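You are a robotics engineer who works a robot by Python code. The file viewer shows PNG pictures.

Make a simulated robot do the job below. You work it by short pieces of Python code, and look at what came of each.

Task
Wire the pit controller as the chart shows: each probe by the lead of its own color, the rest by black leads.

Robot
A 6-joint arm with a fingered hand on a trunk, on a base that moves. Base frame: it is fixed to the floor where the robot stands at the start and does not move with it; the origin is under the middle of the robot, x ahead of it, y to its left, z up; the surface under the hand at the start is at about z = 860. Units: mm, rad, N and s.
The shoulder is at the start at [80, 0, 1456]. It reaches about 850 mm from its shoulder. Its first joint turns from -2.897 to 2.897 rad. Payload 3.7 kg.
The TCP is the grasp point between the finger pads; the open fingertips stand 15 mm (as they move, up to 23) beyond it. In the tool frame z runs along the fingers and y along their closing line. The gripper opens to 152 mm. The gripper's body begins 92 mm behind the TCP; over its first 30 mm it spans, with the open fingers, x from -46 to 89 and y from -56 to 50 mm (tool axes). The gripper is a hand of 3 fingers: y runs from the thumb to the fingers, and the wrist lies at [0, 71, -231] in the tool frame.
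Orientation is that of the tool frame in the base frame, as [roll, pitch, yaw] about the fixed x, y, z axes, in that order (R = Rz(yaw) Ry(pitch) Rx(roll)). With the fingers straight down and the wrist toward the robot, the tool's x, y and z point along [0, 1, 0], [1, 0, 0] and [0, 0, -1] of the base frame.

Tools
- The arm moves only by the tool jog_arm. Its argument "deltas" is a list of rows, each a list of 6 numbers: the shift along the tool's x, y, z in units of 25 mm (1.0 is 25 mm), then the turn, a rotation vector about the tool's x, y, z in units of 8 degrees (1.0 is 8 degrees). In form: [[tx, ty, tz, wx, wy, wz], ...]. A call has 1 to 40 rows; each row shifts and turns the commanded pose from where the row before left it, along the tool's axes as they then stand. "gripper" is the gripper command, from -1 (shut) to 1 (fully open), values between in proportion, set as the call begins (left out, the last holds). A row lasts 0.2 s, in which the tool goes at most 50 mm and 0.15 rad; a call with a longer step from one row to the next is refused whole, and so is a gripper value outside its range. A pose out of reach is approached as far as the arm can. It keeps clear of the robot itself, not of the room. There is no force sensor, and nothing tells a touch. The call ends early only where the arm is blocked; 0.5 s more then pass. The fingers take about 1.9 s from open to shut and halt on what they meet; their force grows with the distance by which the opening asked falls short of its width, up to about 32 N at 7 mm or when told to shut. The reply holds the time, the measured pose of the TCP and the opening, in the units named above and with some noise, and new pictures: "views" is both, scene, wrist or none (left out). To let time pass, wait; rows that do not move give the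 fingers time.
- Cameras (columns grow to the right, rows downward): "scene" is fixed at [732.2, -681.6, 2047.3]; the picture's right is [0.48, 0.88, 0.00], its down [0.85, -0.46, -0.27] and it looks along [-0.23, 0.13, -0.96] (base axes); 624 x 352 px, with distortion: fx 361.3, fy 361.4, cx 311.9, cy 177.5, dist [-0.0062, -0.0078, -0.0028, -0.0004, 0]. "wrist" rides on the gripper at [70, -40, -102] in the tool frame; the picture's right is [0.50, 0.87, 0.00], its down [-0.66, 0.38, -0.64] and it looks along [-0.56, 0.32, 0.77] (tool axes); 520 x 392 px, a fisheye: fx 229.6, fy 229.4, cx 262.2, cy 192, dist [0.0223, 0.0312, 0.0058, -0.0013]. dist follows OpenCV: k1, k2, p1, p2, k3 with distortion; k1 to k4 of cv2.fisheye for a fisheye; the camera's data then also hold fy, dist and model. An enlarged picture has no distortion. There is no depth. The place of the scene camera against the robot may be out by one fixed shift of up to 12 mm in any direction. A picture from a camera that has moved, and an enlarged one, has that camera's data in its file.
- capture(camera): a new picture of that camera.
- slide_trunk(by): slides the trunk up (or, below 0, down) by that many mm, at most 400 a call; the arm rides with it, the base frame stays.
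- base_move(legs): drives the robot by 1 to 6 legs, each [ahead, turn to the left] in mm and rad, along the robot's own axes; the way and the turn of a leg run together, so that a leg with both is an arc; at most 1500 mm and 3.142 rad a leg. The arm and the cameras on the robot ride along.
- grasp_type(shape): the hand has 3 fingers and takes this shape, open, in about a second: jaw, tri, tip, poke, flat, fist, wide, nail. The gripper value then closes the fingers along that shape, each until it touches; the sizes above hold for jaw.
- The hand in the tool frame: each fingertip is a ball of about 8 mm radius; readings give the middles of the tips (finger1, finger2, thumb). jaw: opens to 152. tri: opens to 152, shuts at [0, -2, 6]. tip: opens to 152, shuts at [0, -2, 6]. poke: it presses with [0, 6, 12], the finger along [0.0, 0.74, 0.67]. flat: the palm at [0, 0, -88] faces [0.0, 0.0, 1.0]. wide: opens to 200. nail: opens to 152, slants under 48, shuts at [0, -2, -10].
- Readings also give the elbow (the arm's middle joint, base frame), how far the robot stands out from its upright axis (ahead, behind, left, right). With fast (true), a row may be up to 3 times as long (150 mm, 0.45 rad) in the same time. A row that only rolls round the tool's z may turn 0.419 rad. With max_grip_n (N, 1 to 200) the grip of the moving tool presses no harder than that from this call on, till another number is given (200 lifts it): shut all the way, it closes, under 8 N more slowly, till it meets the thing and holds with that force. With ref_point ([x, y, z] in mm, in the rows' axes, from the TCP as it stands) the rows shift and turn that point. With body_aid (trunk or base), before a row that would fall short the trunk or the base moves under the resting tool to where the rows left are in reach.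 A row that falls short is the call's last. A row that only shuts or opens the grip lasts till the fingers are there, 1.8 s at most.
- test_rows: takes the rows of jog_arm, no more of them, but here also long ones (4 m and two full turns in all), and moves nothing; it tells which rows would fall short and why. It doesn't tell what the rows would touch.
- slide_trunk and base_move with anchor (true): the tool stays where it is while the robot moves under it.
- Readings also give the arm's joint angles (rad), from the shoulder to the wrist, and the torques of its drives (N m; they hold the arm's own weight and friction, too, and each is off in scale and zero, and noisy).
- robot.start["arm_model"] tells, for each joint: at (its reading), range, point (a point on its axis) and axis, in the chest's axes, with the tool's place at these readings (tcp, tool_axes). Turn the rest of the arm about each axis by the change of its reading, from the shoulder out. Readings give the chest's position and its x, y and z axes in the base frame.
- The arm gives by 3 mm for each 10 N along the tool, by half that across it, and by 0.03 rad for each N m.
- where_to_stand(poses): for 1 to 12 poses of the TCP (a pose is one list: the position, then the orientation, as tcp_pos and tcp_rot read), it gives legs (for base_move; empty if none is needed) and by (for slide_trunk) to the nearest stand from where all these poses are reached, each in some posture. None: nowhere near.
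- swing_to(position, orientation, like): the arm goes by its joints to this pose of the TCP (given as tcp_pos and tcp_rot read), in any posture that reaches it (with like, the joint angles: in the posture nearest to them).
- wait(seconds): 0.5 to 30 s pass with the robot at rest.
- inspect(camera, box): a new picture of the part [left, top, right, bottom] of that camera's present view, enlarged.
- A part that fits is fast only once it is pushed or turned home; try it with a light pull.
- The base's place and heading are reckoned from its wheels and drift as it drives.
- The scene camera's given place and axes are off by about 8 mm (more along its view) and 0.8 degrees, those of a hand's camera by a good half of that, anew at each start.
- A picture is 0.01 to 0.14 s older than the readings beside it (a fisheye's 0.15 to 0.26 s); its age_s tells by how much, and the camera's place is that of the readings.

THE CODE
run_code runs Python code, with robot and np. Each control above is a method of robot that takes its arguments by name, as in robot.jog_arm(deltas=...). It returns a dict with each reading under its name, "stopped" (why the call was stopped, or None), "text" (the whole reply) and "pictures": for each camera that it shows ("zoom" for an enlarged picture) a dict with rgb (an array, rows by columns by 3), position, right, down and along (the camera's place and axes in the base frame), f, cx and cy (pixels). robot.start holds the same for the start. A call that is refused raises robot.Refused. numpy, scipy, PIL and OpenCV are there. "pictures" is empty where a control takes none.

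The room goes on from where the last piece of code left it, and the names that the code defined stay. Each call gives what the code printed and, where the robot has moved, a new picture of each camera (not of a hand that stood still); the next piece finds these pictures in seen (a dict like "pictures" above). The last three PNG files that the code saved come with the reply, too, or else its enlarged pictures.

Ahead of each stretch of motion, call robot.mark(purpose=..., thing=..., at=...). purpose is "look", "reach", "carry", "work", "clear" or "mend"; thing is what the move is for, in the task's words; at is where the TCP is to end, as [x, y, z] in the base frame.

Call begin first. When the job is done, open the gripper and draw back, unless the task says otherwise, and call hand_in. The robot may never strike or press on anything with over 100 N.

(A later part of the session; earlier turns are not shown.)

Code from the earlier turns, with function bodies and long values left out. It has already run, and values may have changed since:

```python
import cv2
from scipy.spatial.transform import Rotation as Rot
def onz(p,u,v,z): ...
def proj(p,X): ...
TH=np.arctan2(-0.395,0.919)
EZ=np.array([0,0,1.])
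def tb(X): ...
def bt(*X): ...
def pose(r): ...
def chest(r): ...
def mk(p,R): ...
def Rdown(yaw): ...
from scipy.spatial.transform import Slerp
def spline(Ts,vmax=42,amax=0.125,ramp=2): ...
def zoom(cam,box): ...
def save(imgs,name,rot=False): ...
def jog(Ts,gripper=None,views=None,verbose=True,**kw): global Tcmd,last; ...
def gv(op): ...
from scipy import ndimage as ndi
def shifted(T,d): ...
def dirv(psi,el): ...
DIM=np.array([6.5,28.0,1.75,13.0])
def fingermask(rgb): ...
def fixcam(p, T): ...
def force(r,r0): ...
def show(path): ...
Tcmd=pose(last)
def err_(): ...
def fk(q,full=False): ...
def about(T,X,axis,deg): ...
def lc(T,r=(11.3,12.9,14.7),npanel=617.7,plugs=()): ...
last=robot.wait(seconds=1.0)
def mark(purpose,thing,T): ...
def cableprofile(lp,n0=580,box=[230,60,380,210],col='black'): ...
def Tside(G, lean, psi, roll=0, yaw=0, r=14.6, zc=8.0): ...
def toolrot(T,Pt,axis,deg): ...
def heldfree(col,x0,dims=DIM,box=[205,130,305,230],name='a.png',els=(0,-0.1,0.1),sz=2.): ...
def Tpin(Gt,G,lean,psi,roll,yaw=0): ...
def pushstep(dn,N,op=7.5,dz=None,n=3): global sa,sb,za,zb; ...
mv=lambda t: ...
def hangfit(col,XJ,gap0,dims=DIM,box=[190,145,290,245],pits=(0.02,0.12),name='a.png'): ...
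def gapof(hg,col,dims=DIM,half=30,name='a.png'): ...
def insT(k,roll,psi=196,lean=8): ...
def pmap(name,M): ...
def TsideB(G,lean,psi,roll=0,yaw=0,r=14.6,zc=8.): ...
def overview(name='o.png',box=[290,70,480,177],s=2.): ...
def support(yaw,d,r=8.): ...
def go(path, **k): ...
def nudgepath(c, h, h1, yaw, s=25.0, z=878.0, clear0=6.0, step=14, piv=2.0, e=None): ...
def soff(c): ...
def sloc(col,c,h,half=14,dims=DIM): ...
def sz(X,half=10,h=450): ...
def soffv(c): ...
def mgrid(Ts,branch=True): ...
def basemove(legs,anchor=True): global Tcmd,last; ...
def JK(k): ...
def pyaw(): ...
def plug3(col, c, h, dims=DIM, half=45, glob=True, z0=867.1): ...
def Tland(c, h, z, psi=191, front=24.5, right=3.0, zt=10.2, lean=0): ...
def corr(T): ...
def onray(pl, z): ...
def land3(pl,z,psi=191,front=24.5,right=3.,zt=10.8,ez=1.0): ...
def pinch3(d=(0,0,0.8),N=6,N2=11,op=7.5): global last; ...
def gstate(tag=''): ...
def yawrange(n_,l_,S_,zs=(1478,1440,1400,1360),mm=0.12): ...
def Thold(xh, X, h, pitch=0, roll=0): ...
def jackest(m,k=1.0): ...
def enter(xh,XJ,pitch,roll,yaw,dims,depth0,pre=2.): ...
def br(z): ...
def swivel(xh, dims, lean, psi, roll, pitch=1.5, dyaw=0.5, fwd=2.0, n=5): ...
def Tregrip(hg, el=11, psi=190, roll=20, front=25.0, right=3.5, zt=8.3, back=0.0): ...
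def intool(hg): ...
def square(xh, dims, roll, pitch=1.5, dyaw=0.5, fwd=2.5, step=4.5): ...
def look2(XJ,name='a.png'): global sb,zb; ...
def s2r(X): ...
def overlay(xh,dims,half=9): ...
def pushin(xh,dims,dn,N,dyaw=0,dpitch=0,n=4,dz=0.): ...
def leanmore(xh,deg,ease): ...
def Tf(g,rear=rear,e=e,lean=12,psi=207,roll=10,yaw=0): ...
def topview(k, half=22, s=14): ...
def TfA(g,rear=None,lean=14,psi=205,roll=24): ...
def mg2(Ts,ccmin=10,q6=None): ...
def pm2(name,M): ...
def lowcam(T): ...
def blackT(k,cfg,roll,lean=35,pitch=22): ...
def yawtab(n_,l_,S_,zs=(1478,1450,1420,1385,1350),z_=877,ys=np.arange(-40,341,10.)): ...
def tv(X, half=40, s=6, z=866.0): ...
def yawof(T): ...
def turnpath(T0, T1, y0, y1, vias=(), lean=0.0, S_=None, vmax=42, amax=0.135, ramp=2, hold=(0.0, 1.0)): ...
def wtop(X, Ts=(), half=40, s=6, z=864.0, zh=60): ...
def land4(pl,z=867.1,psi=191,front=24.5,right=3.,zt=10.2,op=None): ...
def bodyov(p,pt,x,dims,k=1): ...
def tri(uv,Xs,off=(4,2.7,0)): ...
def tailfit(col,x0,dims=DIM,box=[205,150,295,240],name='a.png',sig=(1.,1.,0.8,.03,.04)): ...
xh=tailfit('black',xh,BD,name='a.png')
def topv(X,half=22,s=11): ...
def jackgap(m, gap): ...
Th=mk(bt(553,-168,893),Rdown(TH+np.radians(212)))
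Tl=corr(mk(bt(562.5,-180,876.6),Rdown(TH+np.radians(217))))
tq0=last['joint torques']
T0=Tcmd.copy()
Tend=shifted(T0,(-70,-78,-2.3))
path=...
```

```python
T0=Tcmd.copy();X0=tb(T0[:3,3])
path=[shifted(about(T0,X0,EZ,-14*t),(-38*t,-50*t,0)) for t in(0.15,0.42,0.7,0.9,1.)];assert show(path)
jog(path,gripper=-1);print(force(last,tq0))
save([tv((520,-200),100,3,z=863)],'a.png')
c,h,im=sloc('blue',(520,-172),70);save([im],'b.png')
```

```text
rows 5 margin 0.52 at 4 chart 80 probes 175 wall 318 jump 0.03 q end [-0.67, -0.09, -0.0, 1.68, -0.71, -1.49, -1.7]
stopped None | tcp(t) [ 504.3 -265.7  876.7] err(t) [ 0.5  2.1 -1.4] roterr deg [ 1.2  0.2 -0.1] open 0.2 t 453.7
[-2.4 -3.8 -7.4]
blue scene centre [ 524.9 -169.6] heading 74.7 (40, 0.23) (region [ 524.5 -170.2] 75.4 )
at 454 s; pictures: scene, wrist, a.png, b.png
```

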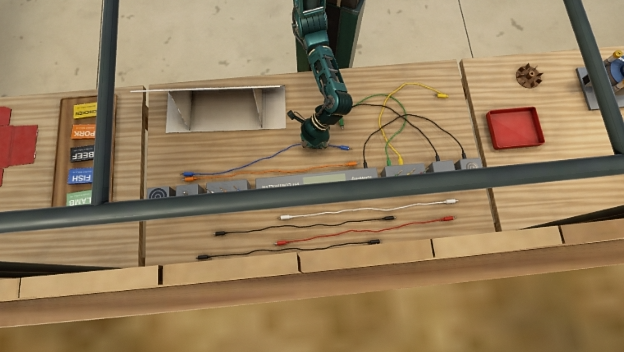

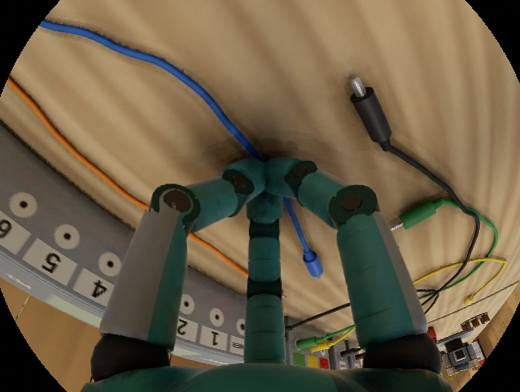

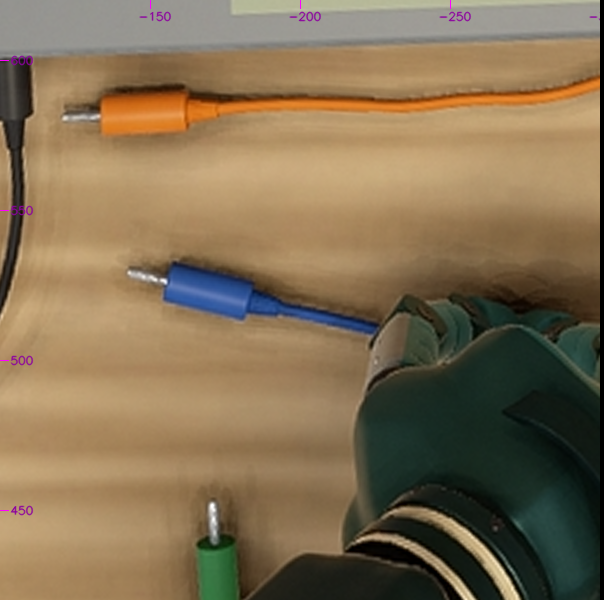

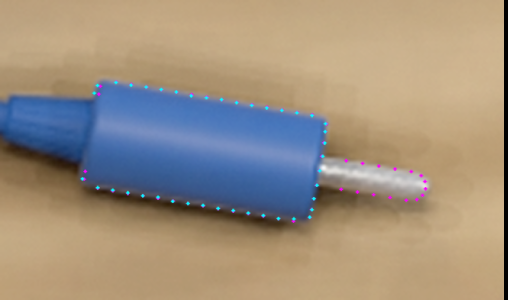

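```python
def hover(c,h,front=27.3,psi=191,dz=16,off=(3,2)):
    return shifted(Tland(np.array(c)+off,h,867.1,psi,front,3,10.0),(0,0,dz))
Th=shifted(hover(c,h),(1.5,0,2.5))
mark('reach','blue lead, left plug',shifted(Th,(0,0,-18)))
path=spline([Tcmd,shifted(Tcmd,(1,4,14)),Th],vmax=25,amax=0.135,ramp=1);assert show(path)
jog(path,gripper=gv(31))
pl=plug3('blue',np.array(c)+(3,2),h,z0=867.1);save([pl['im']],'a.png')
```

```text
rows 10 margin 0.32 at 9 chart 77 probes 150 wall 317 jump 0.13 q end [-0.78, -0.14, -0.0, 1.81, -0.29, -1.03, -2.68]
stopped None | tcp(t) [ 521.9 -180.9  894.1] err(t) [-1.4 -1.1 -1.5] roterr deg [ 0.6  0.2 -0.2] open 31.7 t 456.1
blue (525.4,-163.9,868.7) h 74.5 | in tool: front 31.1 right -1.0 z 25.7 psi 192.6 (48, 0.1)
at 456 s; pictures: scene, wrist, a.png
```

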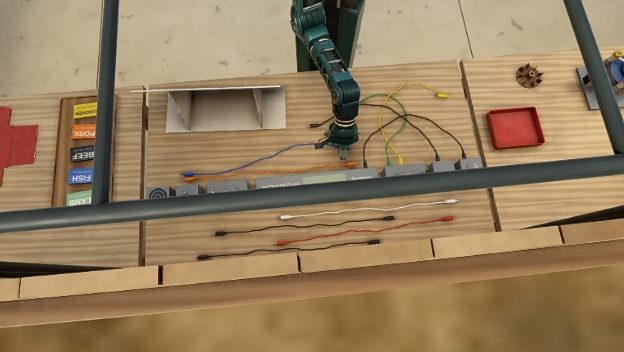

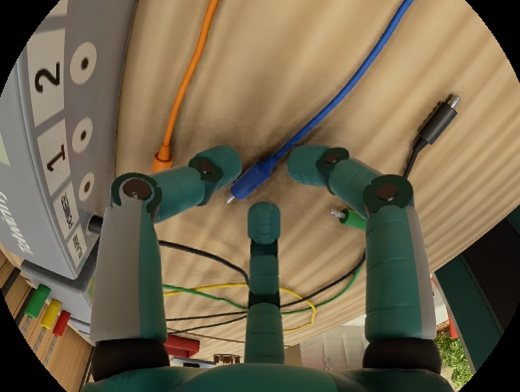

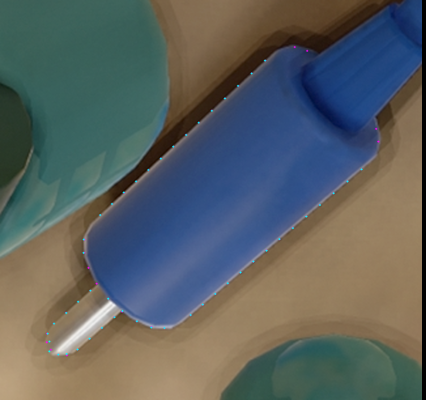

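```python
tq0=last['joint torques']
land4(pl,z=868.2,front=27.3,right=3.3,zt=9.9,op=29);print(force(last,tq0))
pl=plug3('blue',onray(pl,868.2),pl['h'],z0=868.2,glob=False);save([pl['im'],zoom('wrist',[205,130,305,230])['rgb'][:400]],'a.png');gstate()
```

```text
rows 3 margin 0.41 at 0 chart 124 probes 148 wall 323 jump 0.02 q end [-0.82, -0.13, -0.0, 1.74, -0.36, -0.99, -2.58]
stopped None | tcp(t) [ 518.4 -175.2  877. ] err(t) [-1.5 -0.8 -2.6] roterr deg [ 0.8  0.8 -0.1] open 29.4 t 457.0
[ 1.3 -0.4 -2.3]
blue (525.9,-164.2,866.4) h 73.7 | in tool: front 26.7 right 4.2 z 10.6 psi 191.9 (42, 0.18)
 open 29.4 tips [[19.6, 10.8, 6.4], [-18.5, 10.9, 5.6], [0.0, -21.8, 6.1]] d23 37.6 z 877.0 err -2.6
at 457 s; pictures: scene, wrist, a.png
```

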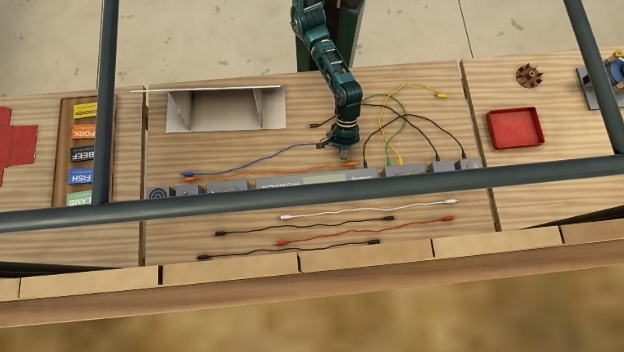

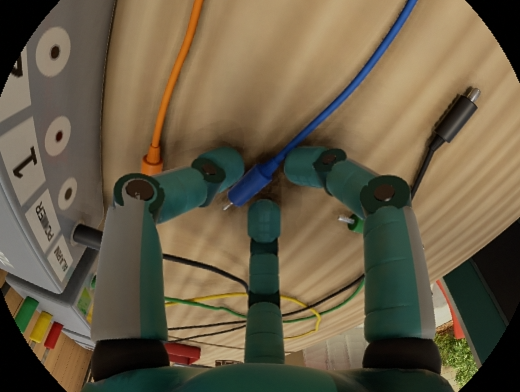

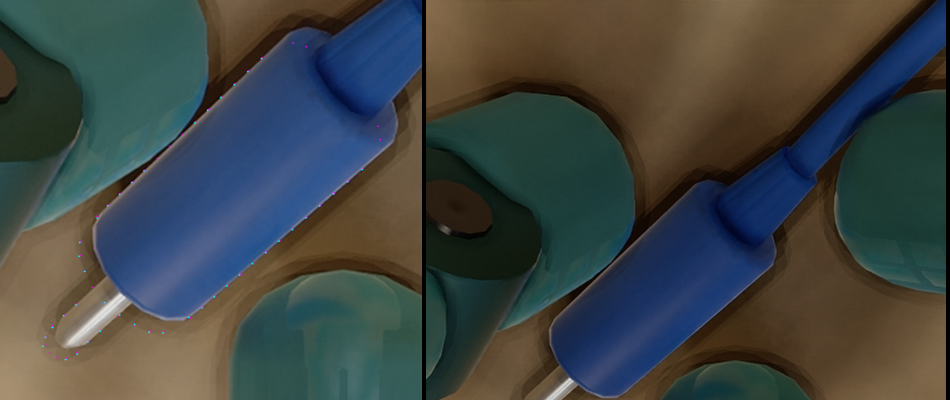

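```python
pl=plug3('blue',onray(pl,867.5)-2*dirv(np.radians(74),0)[:2],pl['h'],z0=867.3,glob=True);save([pl['im']],'a.png')
```

```text
blue (525.3,-166.0,866.3) h 73.7 | in tool: front 24.8 right 4.2 z 10.7 psi 192.0 (41, 0.08)
at 457 s; pictures: a.png
```

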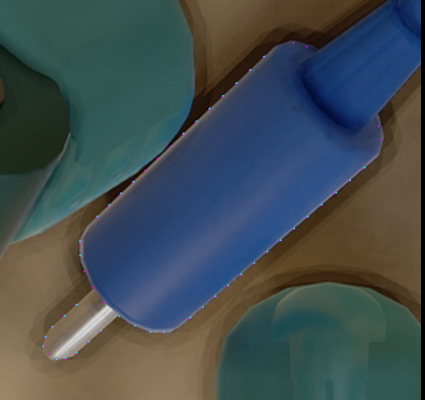

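```python
def adjust(pl,front=27.5,right=3.5,zt=9.9,k=1.0):
    a=dirv(np.radians(pl['h']),0);lt=np.array([-a[1],a[0],0]);a2=dirv(np.radians(pl['psi']),0);F=pl['Ft']
    d=a*(F@a2-front)-lt*(F@[-a2[1],a2[0],0]-right)+[0,0,zt-F[2]];print('adjust',d.round(1));return d*k
d=adjust(pl);jog([shifted(Tcmd,d)])
pl=plug3('blue',pl['c'],pl['h'],z0=pl['z'],glob=True);save([pl['im']],'a.png')
```

```text
adjust [-0.1 -2.8 -0.8]
stopped None | tcp(t) [ 518.5 -176.3  877.3] err(t) [-1.3  1.  -1.5] roterr deg [ 0.8  0.7 -0.1] open 29.5 t 457.5
blue (525.4,-165.5,868.3) h 73.6 | in tool: front 26.2 right 3.6 z 9.0 psi 192.0 (46, 0.12)
at 458 s; pictures: scene, wrist, a.png
```

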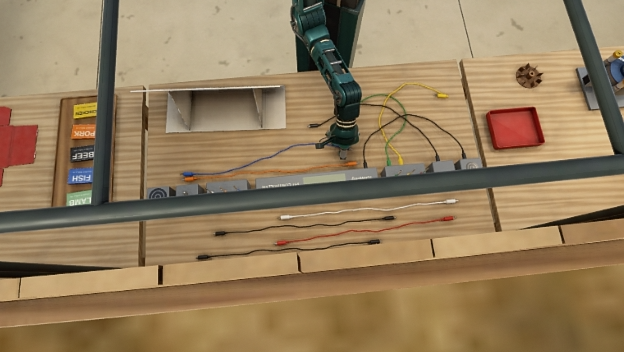

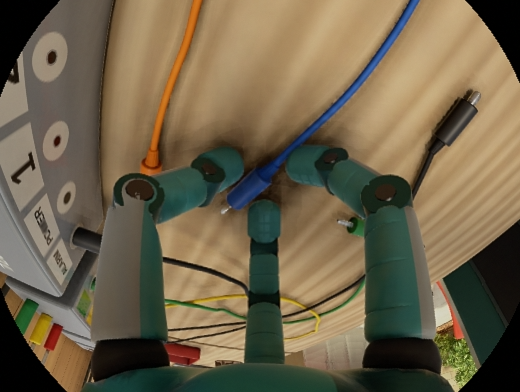

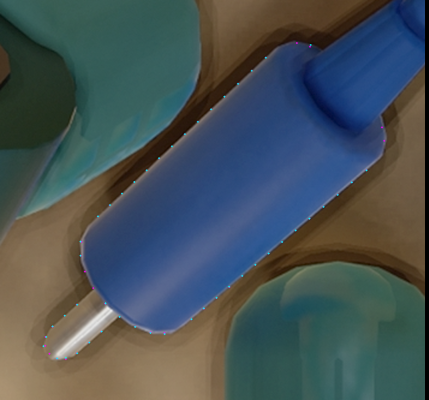

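```python
a_=dirv(np.radians(pl['h']),0)
pinch3(d=-a_*1.2+[0,0,0.3],N=6);i1=zoom('wrist',[205,150,295,240])['rgb']
mark('carry','blue lead, left plug',Thold(xh,JK('j2'),pyaw(),1,10))
jog([shifted(Tcmd,(0,0,z)) for z in(0,2,6,12)],gripper=gv(7.5),max_grip_n=7);gstate()
save([i1,zoom('wrist',[205,150,295,240])['rgb']],'a.png')
```

```text
light 15.3 [[8.4, 5.8, 4.2], [-9.8, 6.6, 4.5], [-0.1, -13.5, 4.8]] [10.2 11.8 13.5] 877.3
stopped None | tcp(t) [ 516.7 -178.8  889.9] err(t) [-2.8 -0.4 -1.2] roterr deg [ 0.8  0.7 -0. ] open 12.0 t 459.9
 open 12.0 tips [[6.4, 3.0, 2.9], [-7.9, 5.0, 3.1], [-0.7, -9.7, 4.2]] d23 16.4 z 889.9 err -1.2
at 460 s; pictures: scene, wrist, a.png
```

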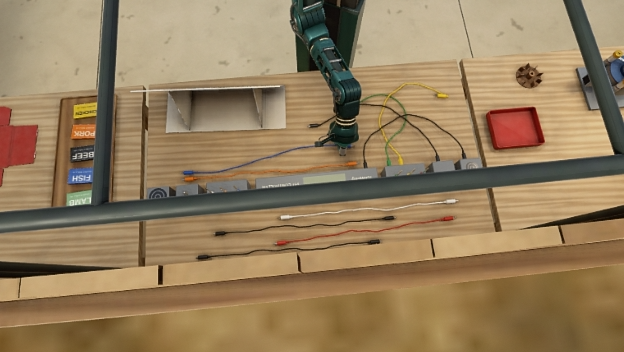

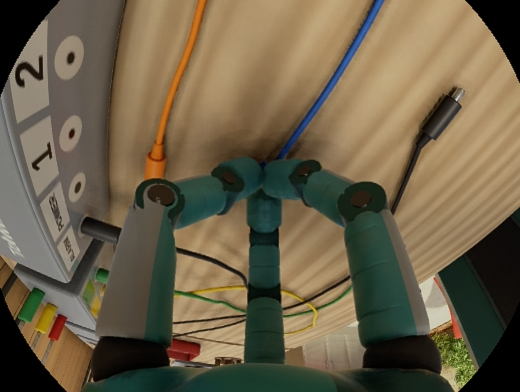

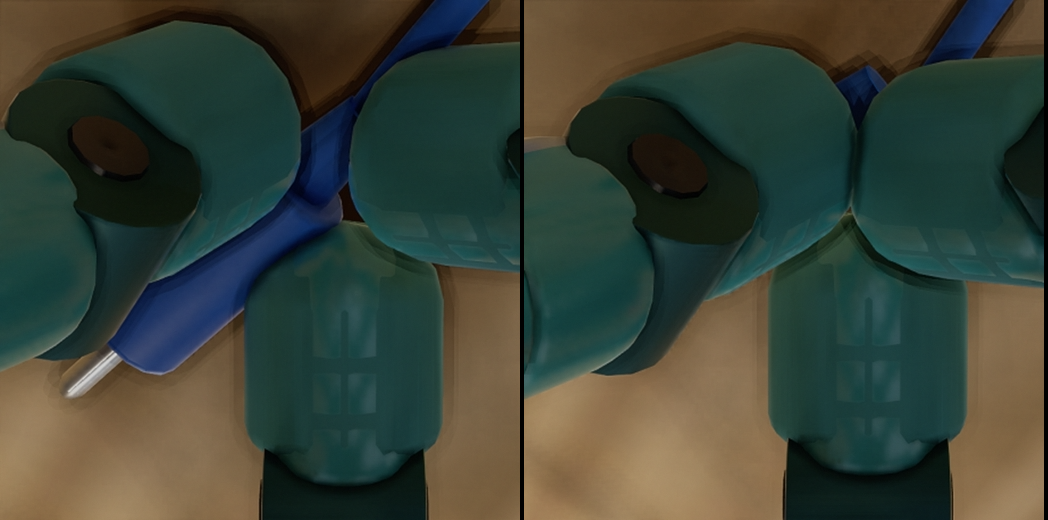

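```python
mark('mend','blue lead, left plug',shifted(Tcmd,(0,-5,-13)))
jog([shifted(Tcmd,(0,0,1))],gripper=gv(29))
save([wtop((525,-170),[],40,6,z=866)],'b.png')
pl=plug3('blue',(528,-172),72,z0=867.3,glob=True);save([pl['im']],'a.png')
```

```text
stopped None | tcp(t) [ 517.  -178.3  889.5] err(t) [-2.4  0.  -2.6] roterr deg [ 0.8  0.7 -0.1] open 28.0 t 460.7
blue (516.8,-160.4,867.7) h 80.7 | in tool: front 31.6 right -3.0 z 21.9 psi 184.9 (29, 0.19)
at 461 s; pictures: scene, wrist, b.png, a.png
```

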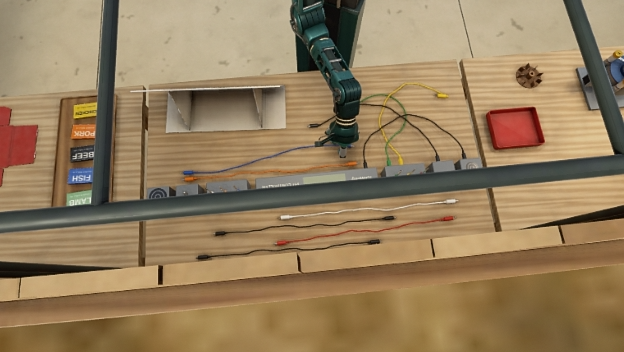

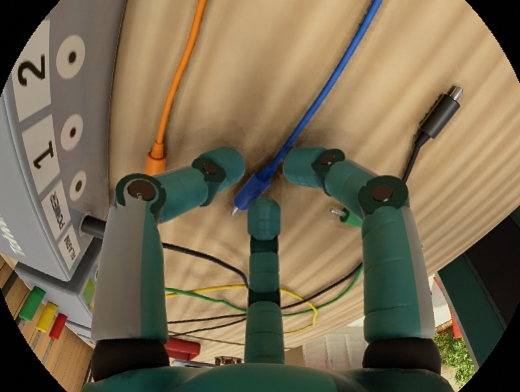

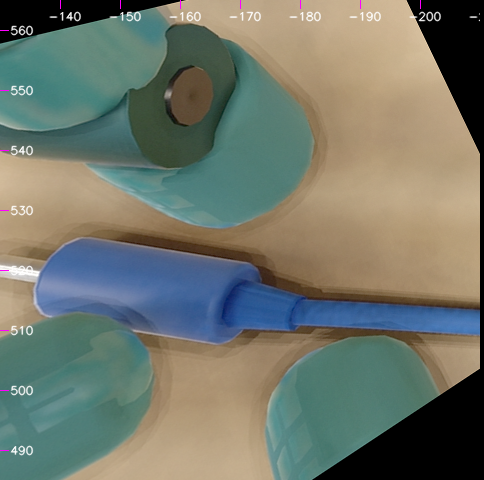

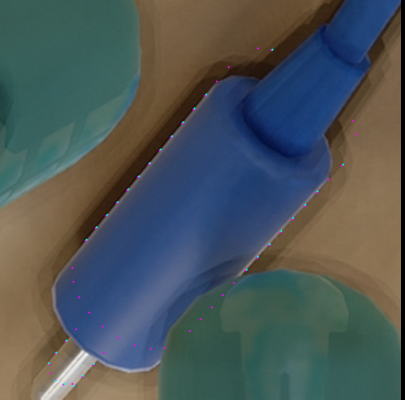

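```python
pl=plug3('blue',(517.3,-156.5),80.7,z0=867.5,glob=True);i0=pl['im']
tq0=last['joint torques']
land4(pl,z=867.3,psi=188,front=35,right=5.0,zt=9.3);print(force(last,tq0))
pl=plug3('blue',onray(pl,867.3),pl['h'],z0=867.3,glob=True);save([i0,pl['im']],'a.png');gstate()
```

```text
blue (517.1,-156.8,867.4) h 80.8 | in tool: front 35.2 right -3.2 z 22.2 psi 184.9 (38, 0.21)
rows 3 margin 0.36 at 0 chart 123 probes 156 wall 328 jump 0.02 q end [-0.82, -0.17, -0.0, 1.77, -0.33, -0.96, -2.64]
stopped None | tcp(t) [ 509.8 -177.6  876.1] err(t) [-1.5 -0.9 -3.1] roterr deg [ 0.9  0.7 -0.2] open 27.9 t 461.5
[-0.8 -0.5  3.1]
blue (518.5,-158.0,866.5) h 80.7 | in tool: front 34.8 right 5.4 z 9.6 psi 187.9 (44, 0.13)
 open 27.9 tips [[20.3, 11.8, 7.1], [-20.0, 11.5, 6.9], [0.0, -23.2, 5.4]] d23 40.1 z 876.1 err -3.1
at 462 s; pictures: scene, wrist, a.png
```

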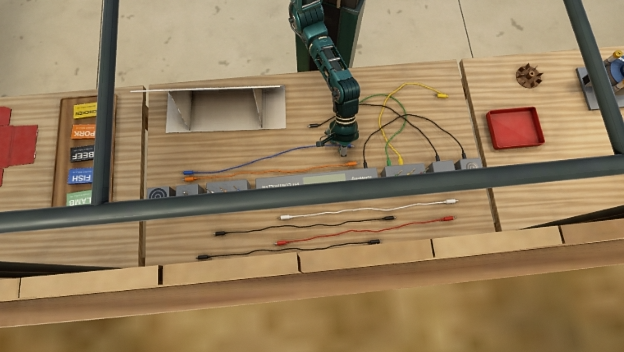

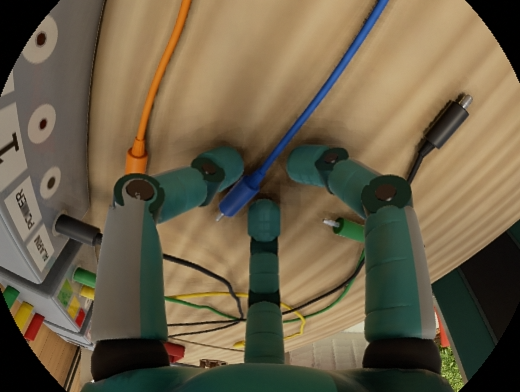

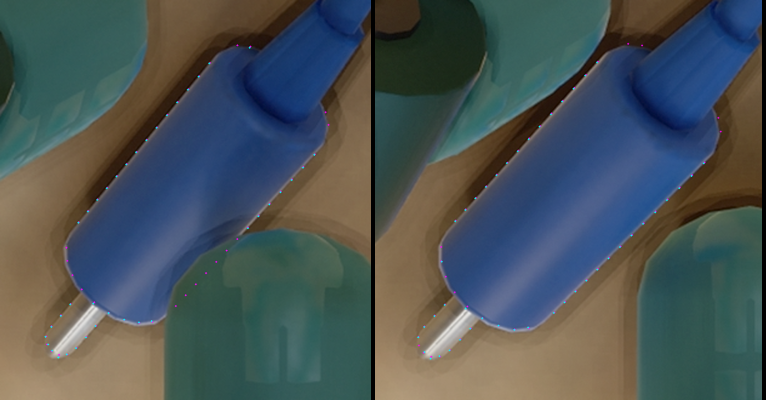

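```python
Tq=shifted(Tcmd,(0,0,-1.5));jog([Tq]);print(force(last,tq0))
pinch3(d=(0,0,0),N=6,op=6);print(force(last,tq0),err_())
i1=zoom('wrist',[205,150,295,240])['rgb'];save([i1,tv((515,-165),32,8)],'a.png')
```

```text
stopped None | tcp(t) [ 508.4 -177.9  877.9] err(t) [-2.9 -1.2  0.2] roterr deg [ 1.   0.6 -0.2] open 28.1 t 461.9
[-0.4  0.  -0. ]
light 14.0 [[6.1, 4.0, 1.6], [-9.7, 6.1, 3.7], [-0.1, -13.9, 5.0]] [ 7.3 11.5 13.9] 877.4
[ 0.5  0.  -3.3] [-2.9 -1.2 -0.3]
at 463 s; pictures: scene, wrist, a.png
```

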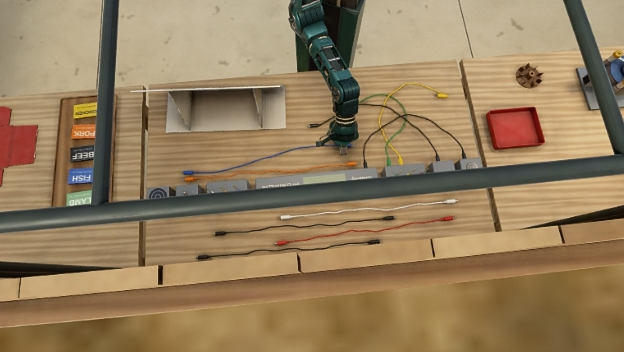

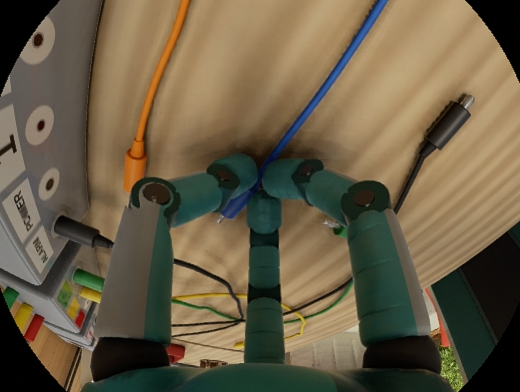

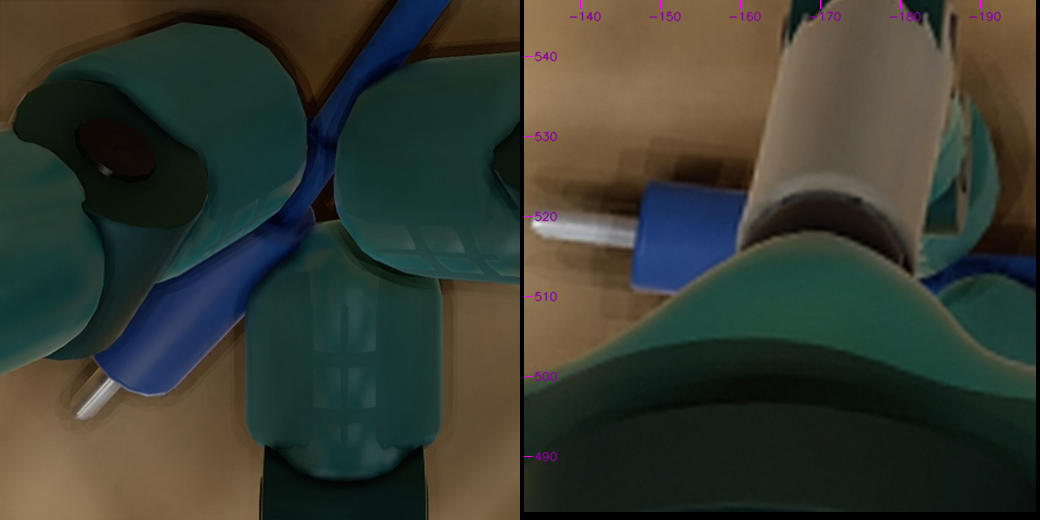

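```python
mark('carry','blue lead, left plug',Thold(xh,JK('j2'),pyaw(),1,10))
jog([shifted(Tcmd,(0,0,z)) for z in(1.5,4,8,14)],gripper=gv(6),max_grip_n=6);gstate()
i2=zoom('wrist',[205,150,295,240])['rgb'];save([i2,tv((515,-165),32,8)],'a.png')
```

```text
stopped None | tcp(t) [ 510.1 -176.6  887.9] err(t) [-1.2  0.1 -3.8] roterr deg [ 1.   0.6 -0.3] open 8.4 t 464.7
 open 8.4 tips [[7.8, 4.5, 5.5], [-7.5, 5.7, 5.3], [-1.0, -10.4, 5.0]] d23 17.4 z 887.9 err -3.8
at 465 s; pictures: scene, wrist, a.png
```

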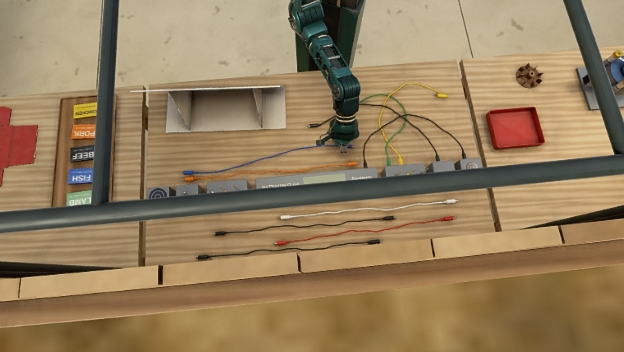

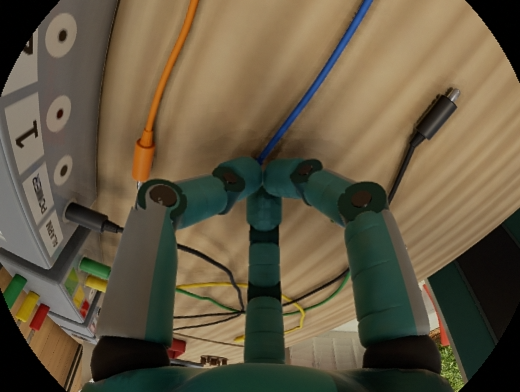

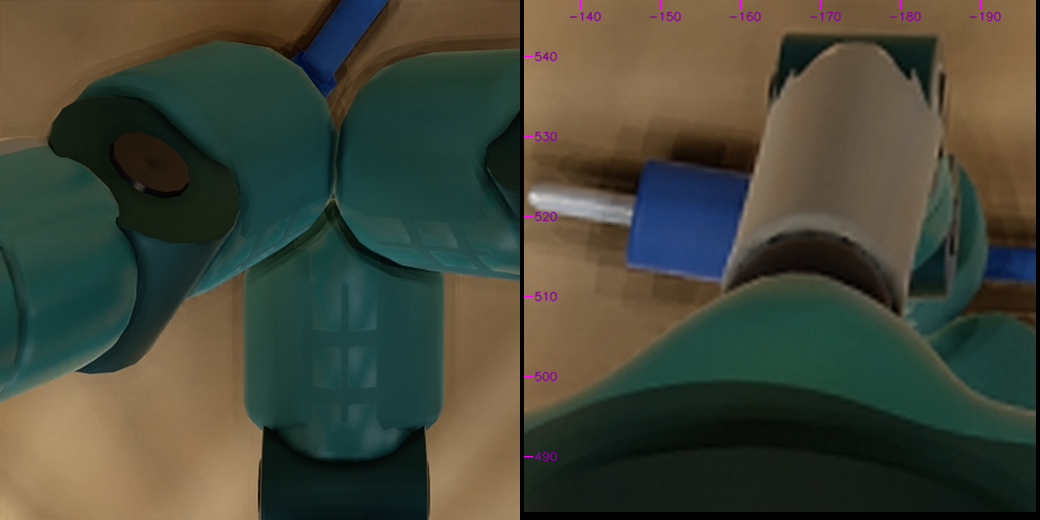

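```python
mark('mend','blue lead, left plug',shifted(Tcmd,(4,10,-11)))
jog([shifted(Tcmd,(2,6,1))],gripper=gv(29))
pl=plug3('blue',(521,-157.5),81,z0=867.3,glob=True);i0=pl['im']
land4(pl,z=867.1,psi=191,front=24.3,right=3.2,zt=9.8)
pl=plug3('blue',onray(pl,867.1),pl['h'],z0=867.1,glob=True);save([i0,pl['im']],'a.png');gstate()
```

```text
stopped None | tcp(t) [ 511.2 -171.   889.9] err(t) [-2.1 -0.3 -2.8] roterr deg [ 0.9  0.6 -0.3] open 29.5 t 465.4
blue (520.2,-155.8,867.3) h 79.5 | in tool: front 30.6 right 6.0 z 22.6 psi 189.0 (32, 0.11)
rows 3 margin 0.35 at 0 chart 126 probes 143 wall 320 jump 0.02 q end [-0.85, -0.14, -0.0, 1.75, -0.33, -0.97, -2.65]
stopped None | tcp(t) [ 515.4 -164.   877.4] err(t) [-1.7  0.8 -2.3] roterr deg [ 1.   0.5 -0.2] open 29.8 t 466.3
blue (519.8,-155.3,867.3) h 79.7 | in tool: front 23.3 right 2.7 z 10.2 psi 190.9 (44, 0.03)
 open 29.8 tips [[18.5, 10.3, 5.8], [-19.9, 11.8, 5.8], [0.5, -22.9, 6.4]] d23 40.3 z 877.4 err -2.3
at 466 s; pictures: scene, wrist, a.png
```

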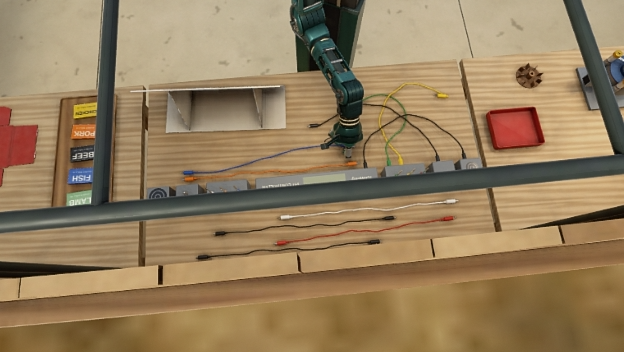

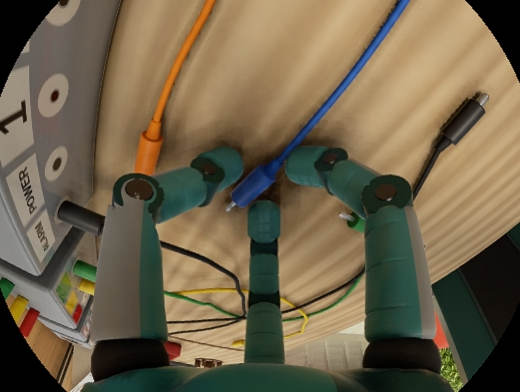

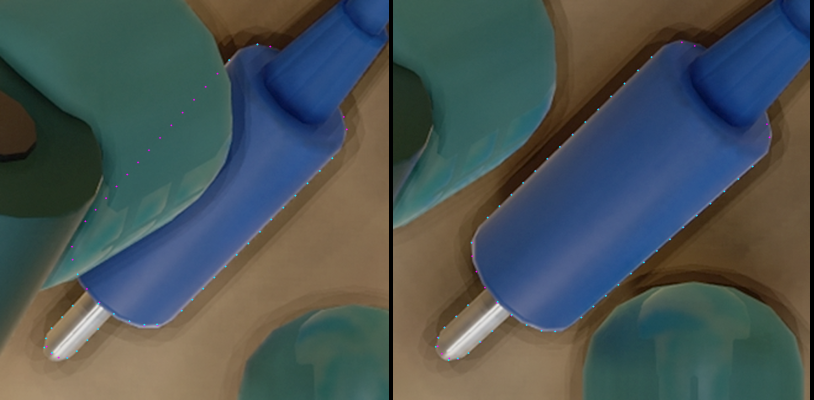

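```python
a_=dirv(np.radians(pl['h']),0)
pinch3(d=-a_*0.9+[0,0,-0.3],N=6,op=7.5)
mark('carry','blue lead, left plug',Thold(xh,JK('j2'),pyaw(),1,10))
jog([shifted(Tcmd,(0,0,z)) for z in(0,3,9,18)],gripper=gv(7.5),max_grip_n=8);gstate()
x0=np.r_[dirv(np.radians(191),0)*24.3+dirv(np.radians(281),0)*3+[0,0,10],np.radians(191),0.03]
xh=heldfree('blue',x0,DIM)
```

```text
light 15.9 [[9.9, 5.9, 4.2], [-11.0, 6.7, 4.5], [0.2, -15.1, 5.3]] [11.5 12.9 15.1] 877.2
stopped None | tcp(t) [ 515.8 -167.2  894.7] err(t) [-1.2 -1.5 -2.7] roterr deg [ 1.   0.5 -0.2] open 11.7 t 469.1
 open 11.7 tips [[9.5, 5.9, 5.4], [-9.8, 6.0, 5.3], [0.1, -11.3, 4.8]] d23 19.9 z 894.7 err -2.7
 try [-3.7 -9.5  9.6] [181.7  -0.8] (4, 0.1)
 try [-3.8 -4.1  9.6] [193.4  -4.5] (2, 0.06)
 try [-3.6 -4.   9.5] [189.2   6.6] (2, 0.0)
grip point [-3.7 -9.5  9.6] front [-23.7 -10.    9.4] psi 181.7 el -0.8 (4, 0.1)
at 469 s; pictures: scene, wrist, a.png
```

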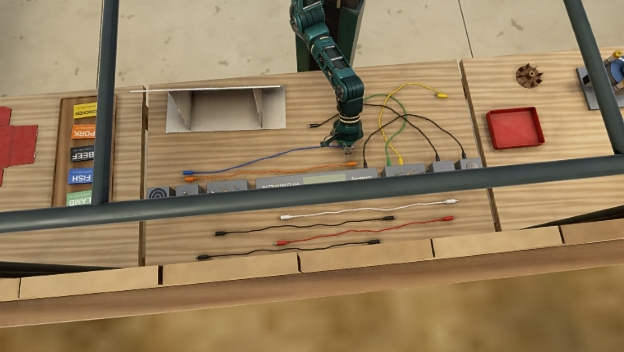

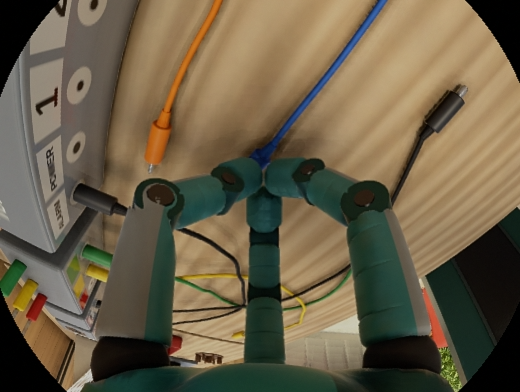

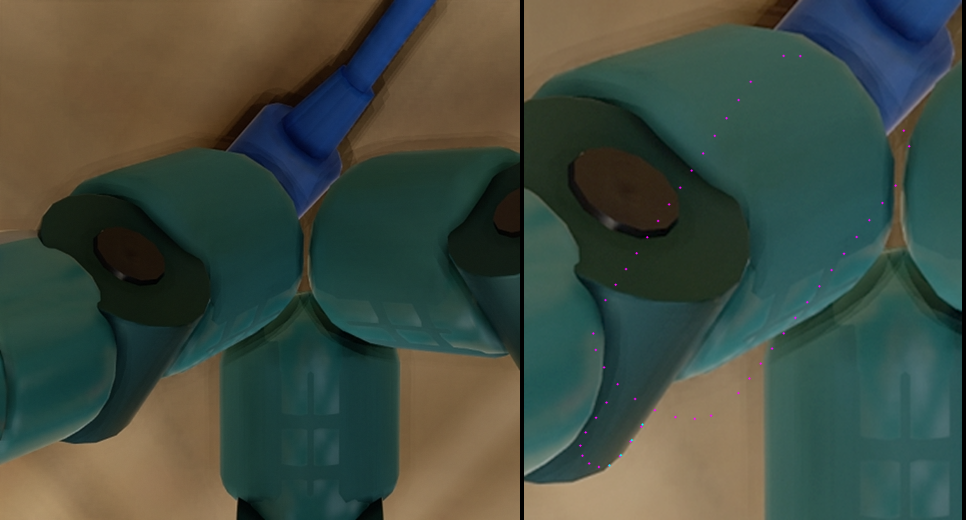

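```python
Z=[]
for i in range(8):
    r_=robot.capture(camera='wrist');Z.append(np.r_[tb(r_['pictures']['wrist']['position']),tb(r_['tcp_pos']) if 'tcp_pos' in r_ else [0,0,0]])
Z=np.array(Z);print(Z.round(2));print(r_.keys());print(r_['text'])
T,_,_=fk(np.array(last['joint angles']),True);print(tb((chest(last)@T)[:3,3]),tb(last['tcp_pos']))
```

```text
[[ 555.1 -233.7  996.1    0.     0.     0. ]
 [ 555.1 -233.7  996.1    0.     0.     0. ]
 [ 555.1 -233.7  996.1    0.     0.     0. ]
 [ 555.1 -233.7  996.1    0.     0.     0. ]
 [ 555.1 -233.7  996.1    0.     0.     0. ]
 [ 555.1 -233.7  996.1    0.     0.     0. ]
 [ 555.1 -233.7  996.1    0.     0.     0. ]
 [ 555.1 -233.7  996.1    0.     0.     0. ]]
dict_keys(['stopped', 'text', 'taken', 'pictures'])
taken
[ 514.8 -166.5  894. ] [ 515.8 -167.2  894.7]
at 469 s; pictures: none, as the robot has not moved
```

```python
from scipy.optimize import least_squares
def snapw():
    p=robot.capture(camera='wrist')['pictures']['wrist'];return dict(p=fixcam(p,pose(last)),T=pose(last),rgb=p['rgb'])
def flowmove(s0,s1):
    # the hand's true shift between two wrist pictures, from the table's grain
    g=[cv2.GaussianBlur(cv2.cvtColor(s['rgb'],cv2.COLOR_RGB2GRAY).astype(np.float32),(0,0),1.0) for s in(s0,s1)];g=[a-cv2.GaussianBlur(a,(0,0),7) for a in g]
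    fm=ndi.binary_dilation(fingermask(s0['rgb'])|fingermask(s1['rgb']),iterations=14);v,u=np.mgrid[12:300:3,40:480:3];v=v.ravel();u=u.ravel()
    k=~fm[v,u]&(np.hypot(u-262,v-192)<225)&~((v>175)&(((u>85)&(u<185))|((u>335)&(u<440))));u=u[k];v=v[k];X=onz(s0['p'],u,v,861.);Xt=tb(X)
    k=(Xt[:,0]<590)&(np.linalg.norm(Xt-tb(s0['T'][:3,3]),axis=1)<190);u=u[k];v=v[k];X=X[k];I0=g[0][v,u];c=s0['T'][:3,3]
    def res(x):
        Y=(X-c-x[:3])@Rot.from_rotvec(x[3:]*0.01).as_matrix()+c;uv=proj(s0['p'],Y);return ndi.map_coordinates(g[1],[uv[:,1],uv[:,0]],order=1,mode='nearest')-I0
    x0=np.r_[s1['T'][:3,3]-c,0,0,0];r=least_squares(res,x0,loss='soft_l1',f_scale=1.5,diff_step=None,x_scale=1.,jac='3-point')
    return tb(r.x[:3])
mark('mend','blue lead, left plug',shifted(Tcmd,(0,0,-18)))
jog([shifted(Tcmd,(0,0,-2))],gripper=gv(29))
pl=plug3('blue',(518,-160),80,z0=867.3,glob=True);i0=pl['im'];save([i0],'a.png')
```

```text
stopped None | tcp(t) [ 515.1 -166.5  892.1] err(t) [-1.9 -0.8 -3.3] roterr deg [ 1.   0.6 -0.3] open 29.1 t 469.8
blue (521.8,-157.1,866.7) h 82.1 | in tool: front 24.2 right 5.3 z 25.5 psi 188.4 (37, 0.07)
at 470 s; pictures: scene, wrist, a.png
```

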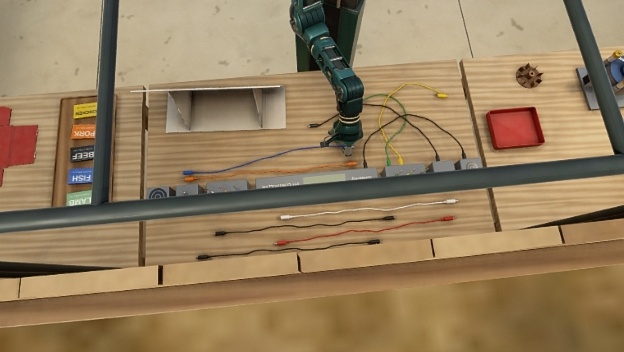

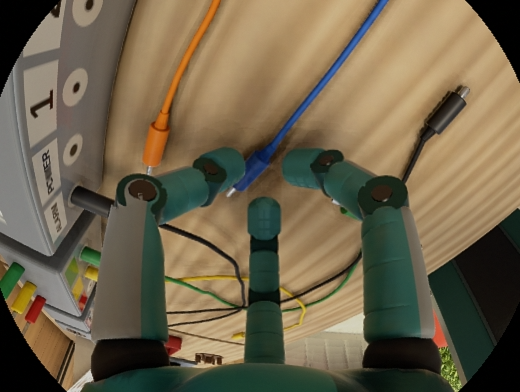

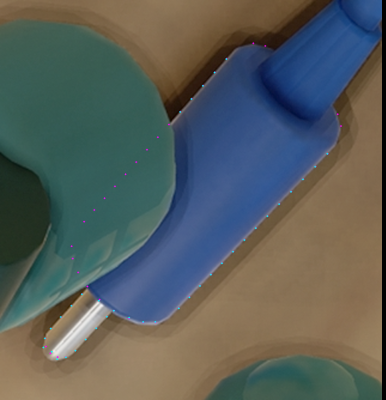

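```python
land4(pl,z=867.1,psi=191,front=23.8,right=3.2,zt=11.0)
tq0=last['joint torques'];s0=snapw();p2=plug3('blue',onray(pl,867.1),pl['h'],z0=867.1,glob=True)
for dz in(1.7,1.7):
    jog([shifted(Tcmd,(0,0,-dz))]);s1=snapw();print('true',flowmove(s0,s1).round(2),'F',force(last,tq0));s0=s1
    p2=plug3('blue',onray(pl,867.1),pl['h'],z0=867.1,glob=True);gstate()
save([p2['im']],'a.png')
```

```text
rows 3 margin 0.27 at 0 chart 124 probes 142 wall 315 jump 0.02 q end [-0.83, -0.14, -0.0, 1.75, -0.29, -0.96, -2.72]
stopped None | tcp(t) [ 517.5 -164.9  879. ] err(t) [-1.8  1.  -2.4] roterr deg [ 1.1  0.6 -0.5] open 29.1 t 470.7
blue (521.3,-155.9,866.8) h 82.0 | in tool: front 23.4 right 2.6 z 12.3 psi 190.9 (46, 0.19)
stopped None | tcp(t) [ 516.6 -165.4  877.4] err(t) [-2.7  0.5 -2.3] roterr deg [ 1.1  0.6 -0.3] open 29.1 t 471.3
true [-0.3  0.3 -2.4] F [-0.6 -0.1  2.4]
blue (520.6,-156.3,867.1) h 82.1 | in tool: front 23.6 right 2.7 z 10.4 psi 190.9 (46, 0.19)
 open 29.1 tips [[20.3, 11.6, 6.1], [-19.4, 10.8, 5.7], [0.3, -23.5, 5.7]] d23 39.6 z 877.4 err -2.3
stopped None | tcp(t) [ 517.4 -165.   875.5] err(t) [-1.9  0.8 -2.5] roterr deg [ 1.1  0.5 -0.3] open 29.2 t 471.8
true [ 0.1  0.2 -1. ] F [-0.2 -0.1  0.7]
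blue (521.3,-155.8,865.9) h 82.1 | in tool: front 23.6 right 2.6 z 9.6 psi 190.9 (46, 0.12)
 open 29.2 tips [[20.3, 11.6, 6.1], [-19.4, 10.8, 5.7], [0.3, -23.5, 5.7]] d23 39.6 z 875.5 err -2.5
at 472 s; pictures: scene, wrist, a.png
```

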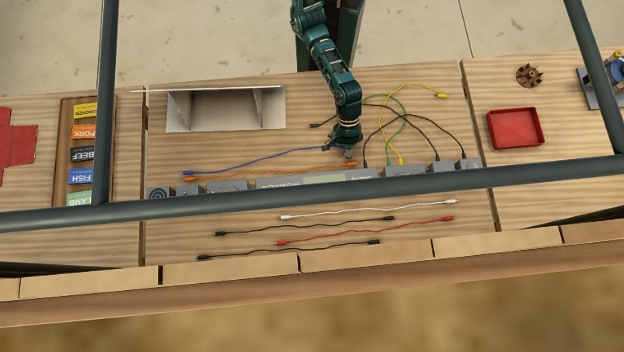

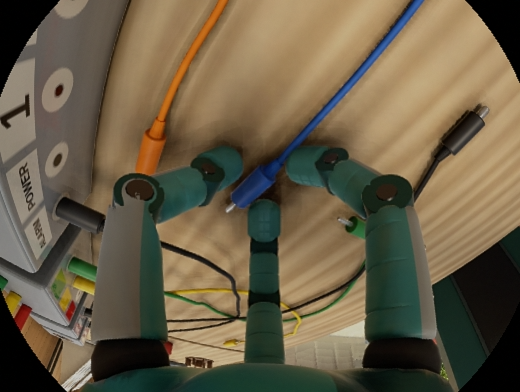

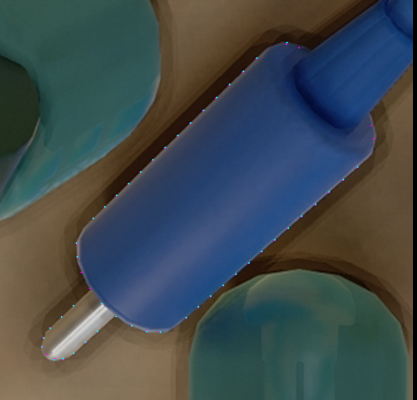

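```python
jog([shifted(Tcmd,(0,0,-1.7))]);s1=snapw();print('true',flowmove(s0,s1).round(2),'F',force(last,tq0));s0=s1
p2=plug3('blue',onray(pl,867.1),pl['h'],z0=867.1,glob=True);gstate();save([p2['im']],'a.png')
```

```text
stopped None | tcp(t) [ 517.6 -164.9  875.3] err(t) [-1.7  0.9 -1. ] roterr deg [ 1.3  0.5 -0.3] open 29.5 t 472.2
true [-0.1  0.  -1. ] F [ 0.7  0.2 -2.7]
blue (521.5,-156.1,866.7) h 82.3 | in tool: front 23.2 right 2.7 z 8.7 psi 190.8 (44, 0.03)
 open 29.5 tips [[20.3, 11.6, 6.1], [-19.4, 10.8, 5.7], [0.3, -23.5, 5.7]] d23 39.6 z 875.3 err -1.0
at 472 s; pictures: scene, wrist, a.png
```

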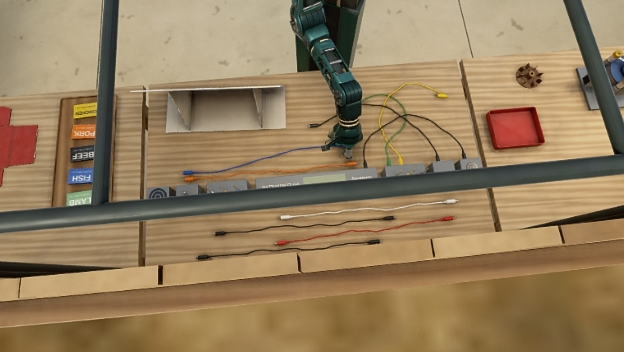

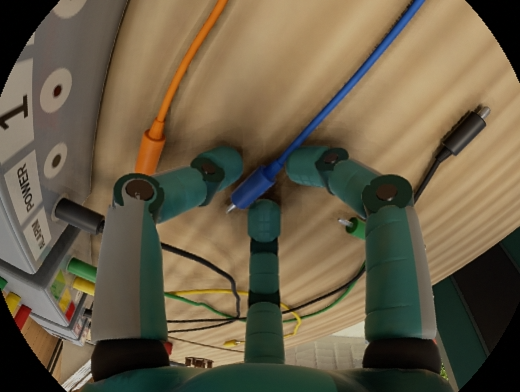

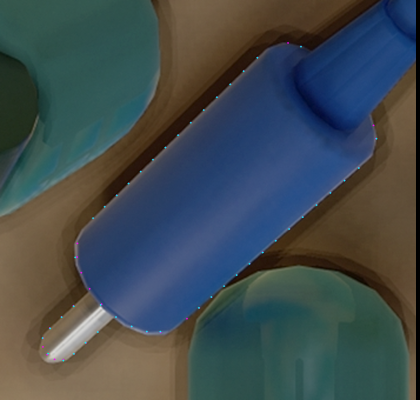

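```python
a_=dirv(np.radians(pl['h']),0)
pinch3(d=-a_*0.8,N=6,op=7.5);print(force(last,tq0));i1=zoom('wrist',[205,150,295,240])['rgb']
mark('carry','blue lead, left plug',Thold(xh,JK('j2'),pyaw(),1,10))
jog([shifted(Tcmd,(0,0,z)) for z in(2,5,11,20)],gripper=gv(7.5),max_grip_n=7);gstate()
save([i1,zoom('wrist',[205,150,295,240])['rgb']],'b.png')
xh=heldfree('blue',x0,DIM)
```

```text
light 15.9 [[10.1, 6.3, 4.0], [-10.9, 6.9, 5.1], [0.5, -15.5, 6.5]] [11.9 12.9 15.5] 876.2
[-1.7 -1.  -1.5]
stopped None | tcp(t) [ 516.4 -166.2  893.6] err(t) [-2.8  0.4 -2.7] roterr deg [ 1.2  0.6 -0.4] open 16.2 t 474.4
 open 16.2 tips [[9.3, 5.4, 2.4], [-10.6, 6.4, 3.6], [0.5, -15.5, 6.5]] d23 24.7 z 893.6 err -2.7
 try [-4.6 -6.1  8.7] [191.6  -3.7] (10, 0.55)
 try [-5.7 -5.5 10. ] [187.8  -4.4] (19, 0.44)
 try [-3.5 -5.1 10. ] [191.5   8. ] (10, 0.39)
grip point [-5.7 -5.5 10. ] front [-25.4  -8.2   8.5] psi 187.8 el -4.4 (19, 0.44)
at 474 s; pictures: scene, wrist, b.png, a.png
```

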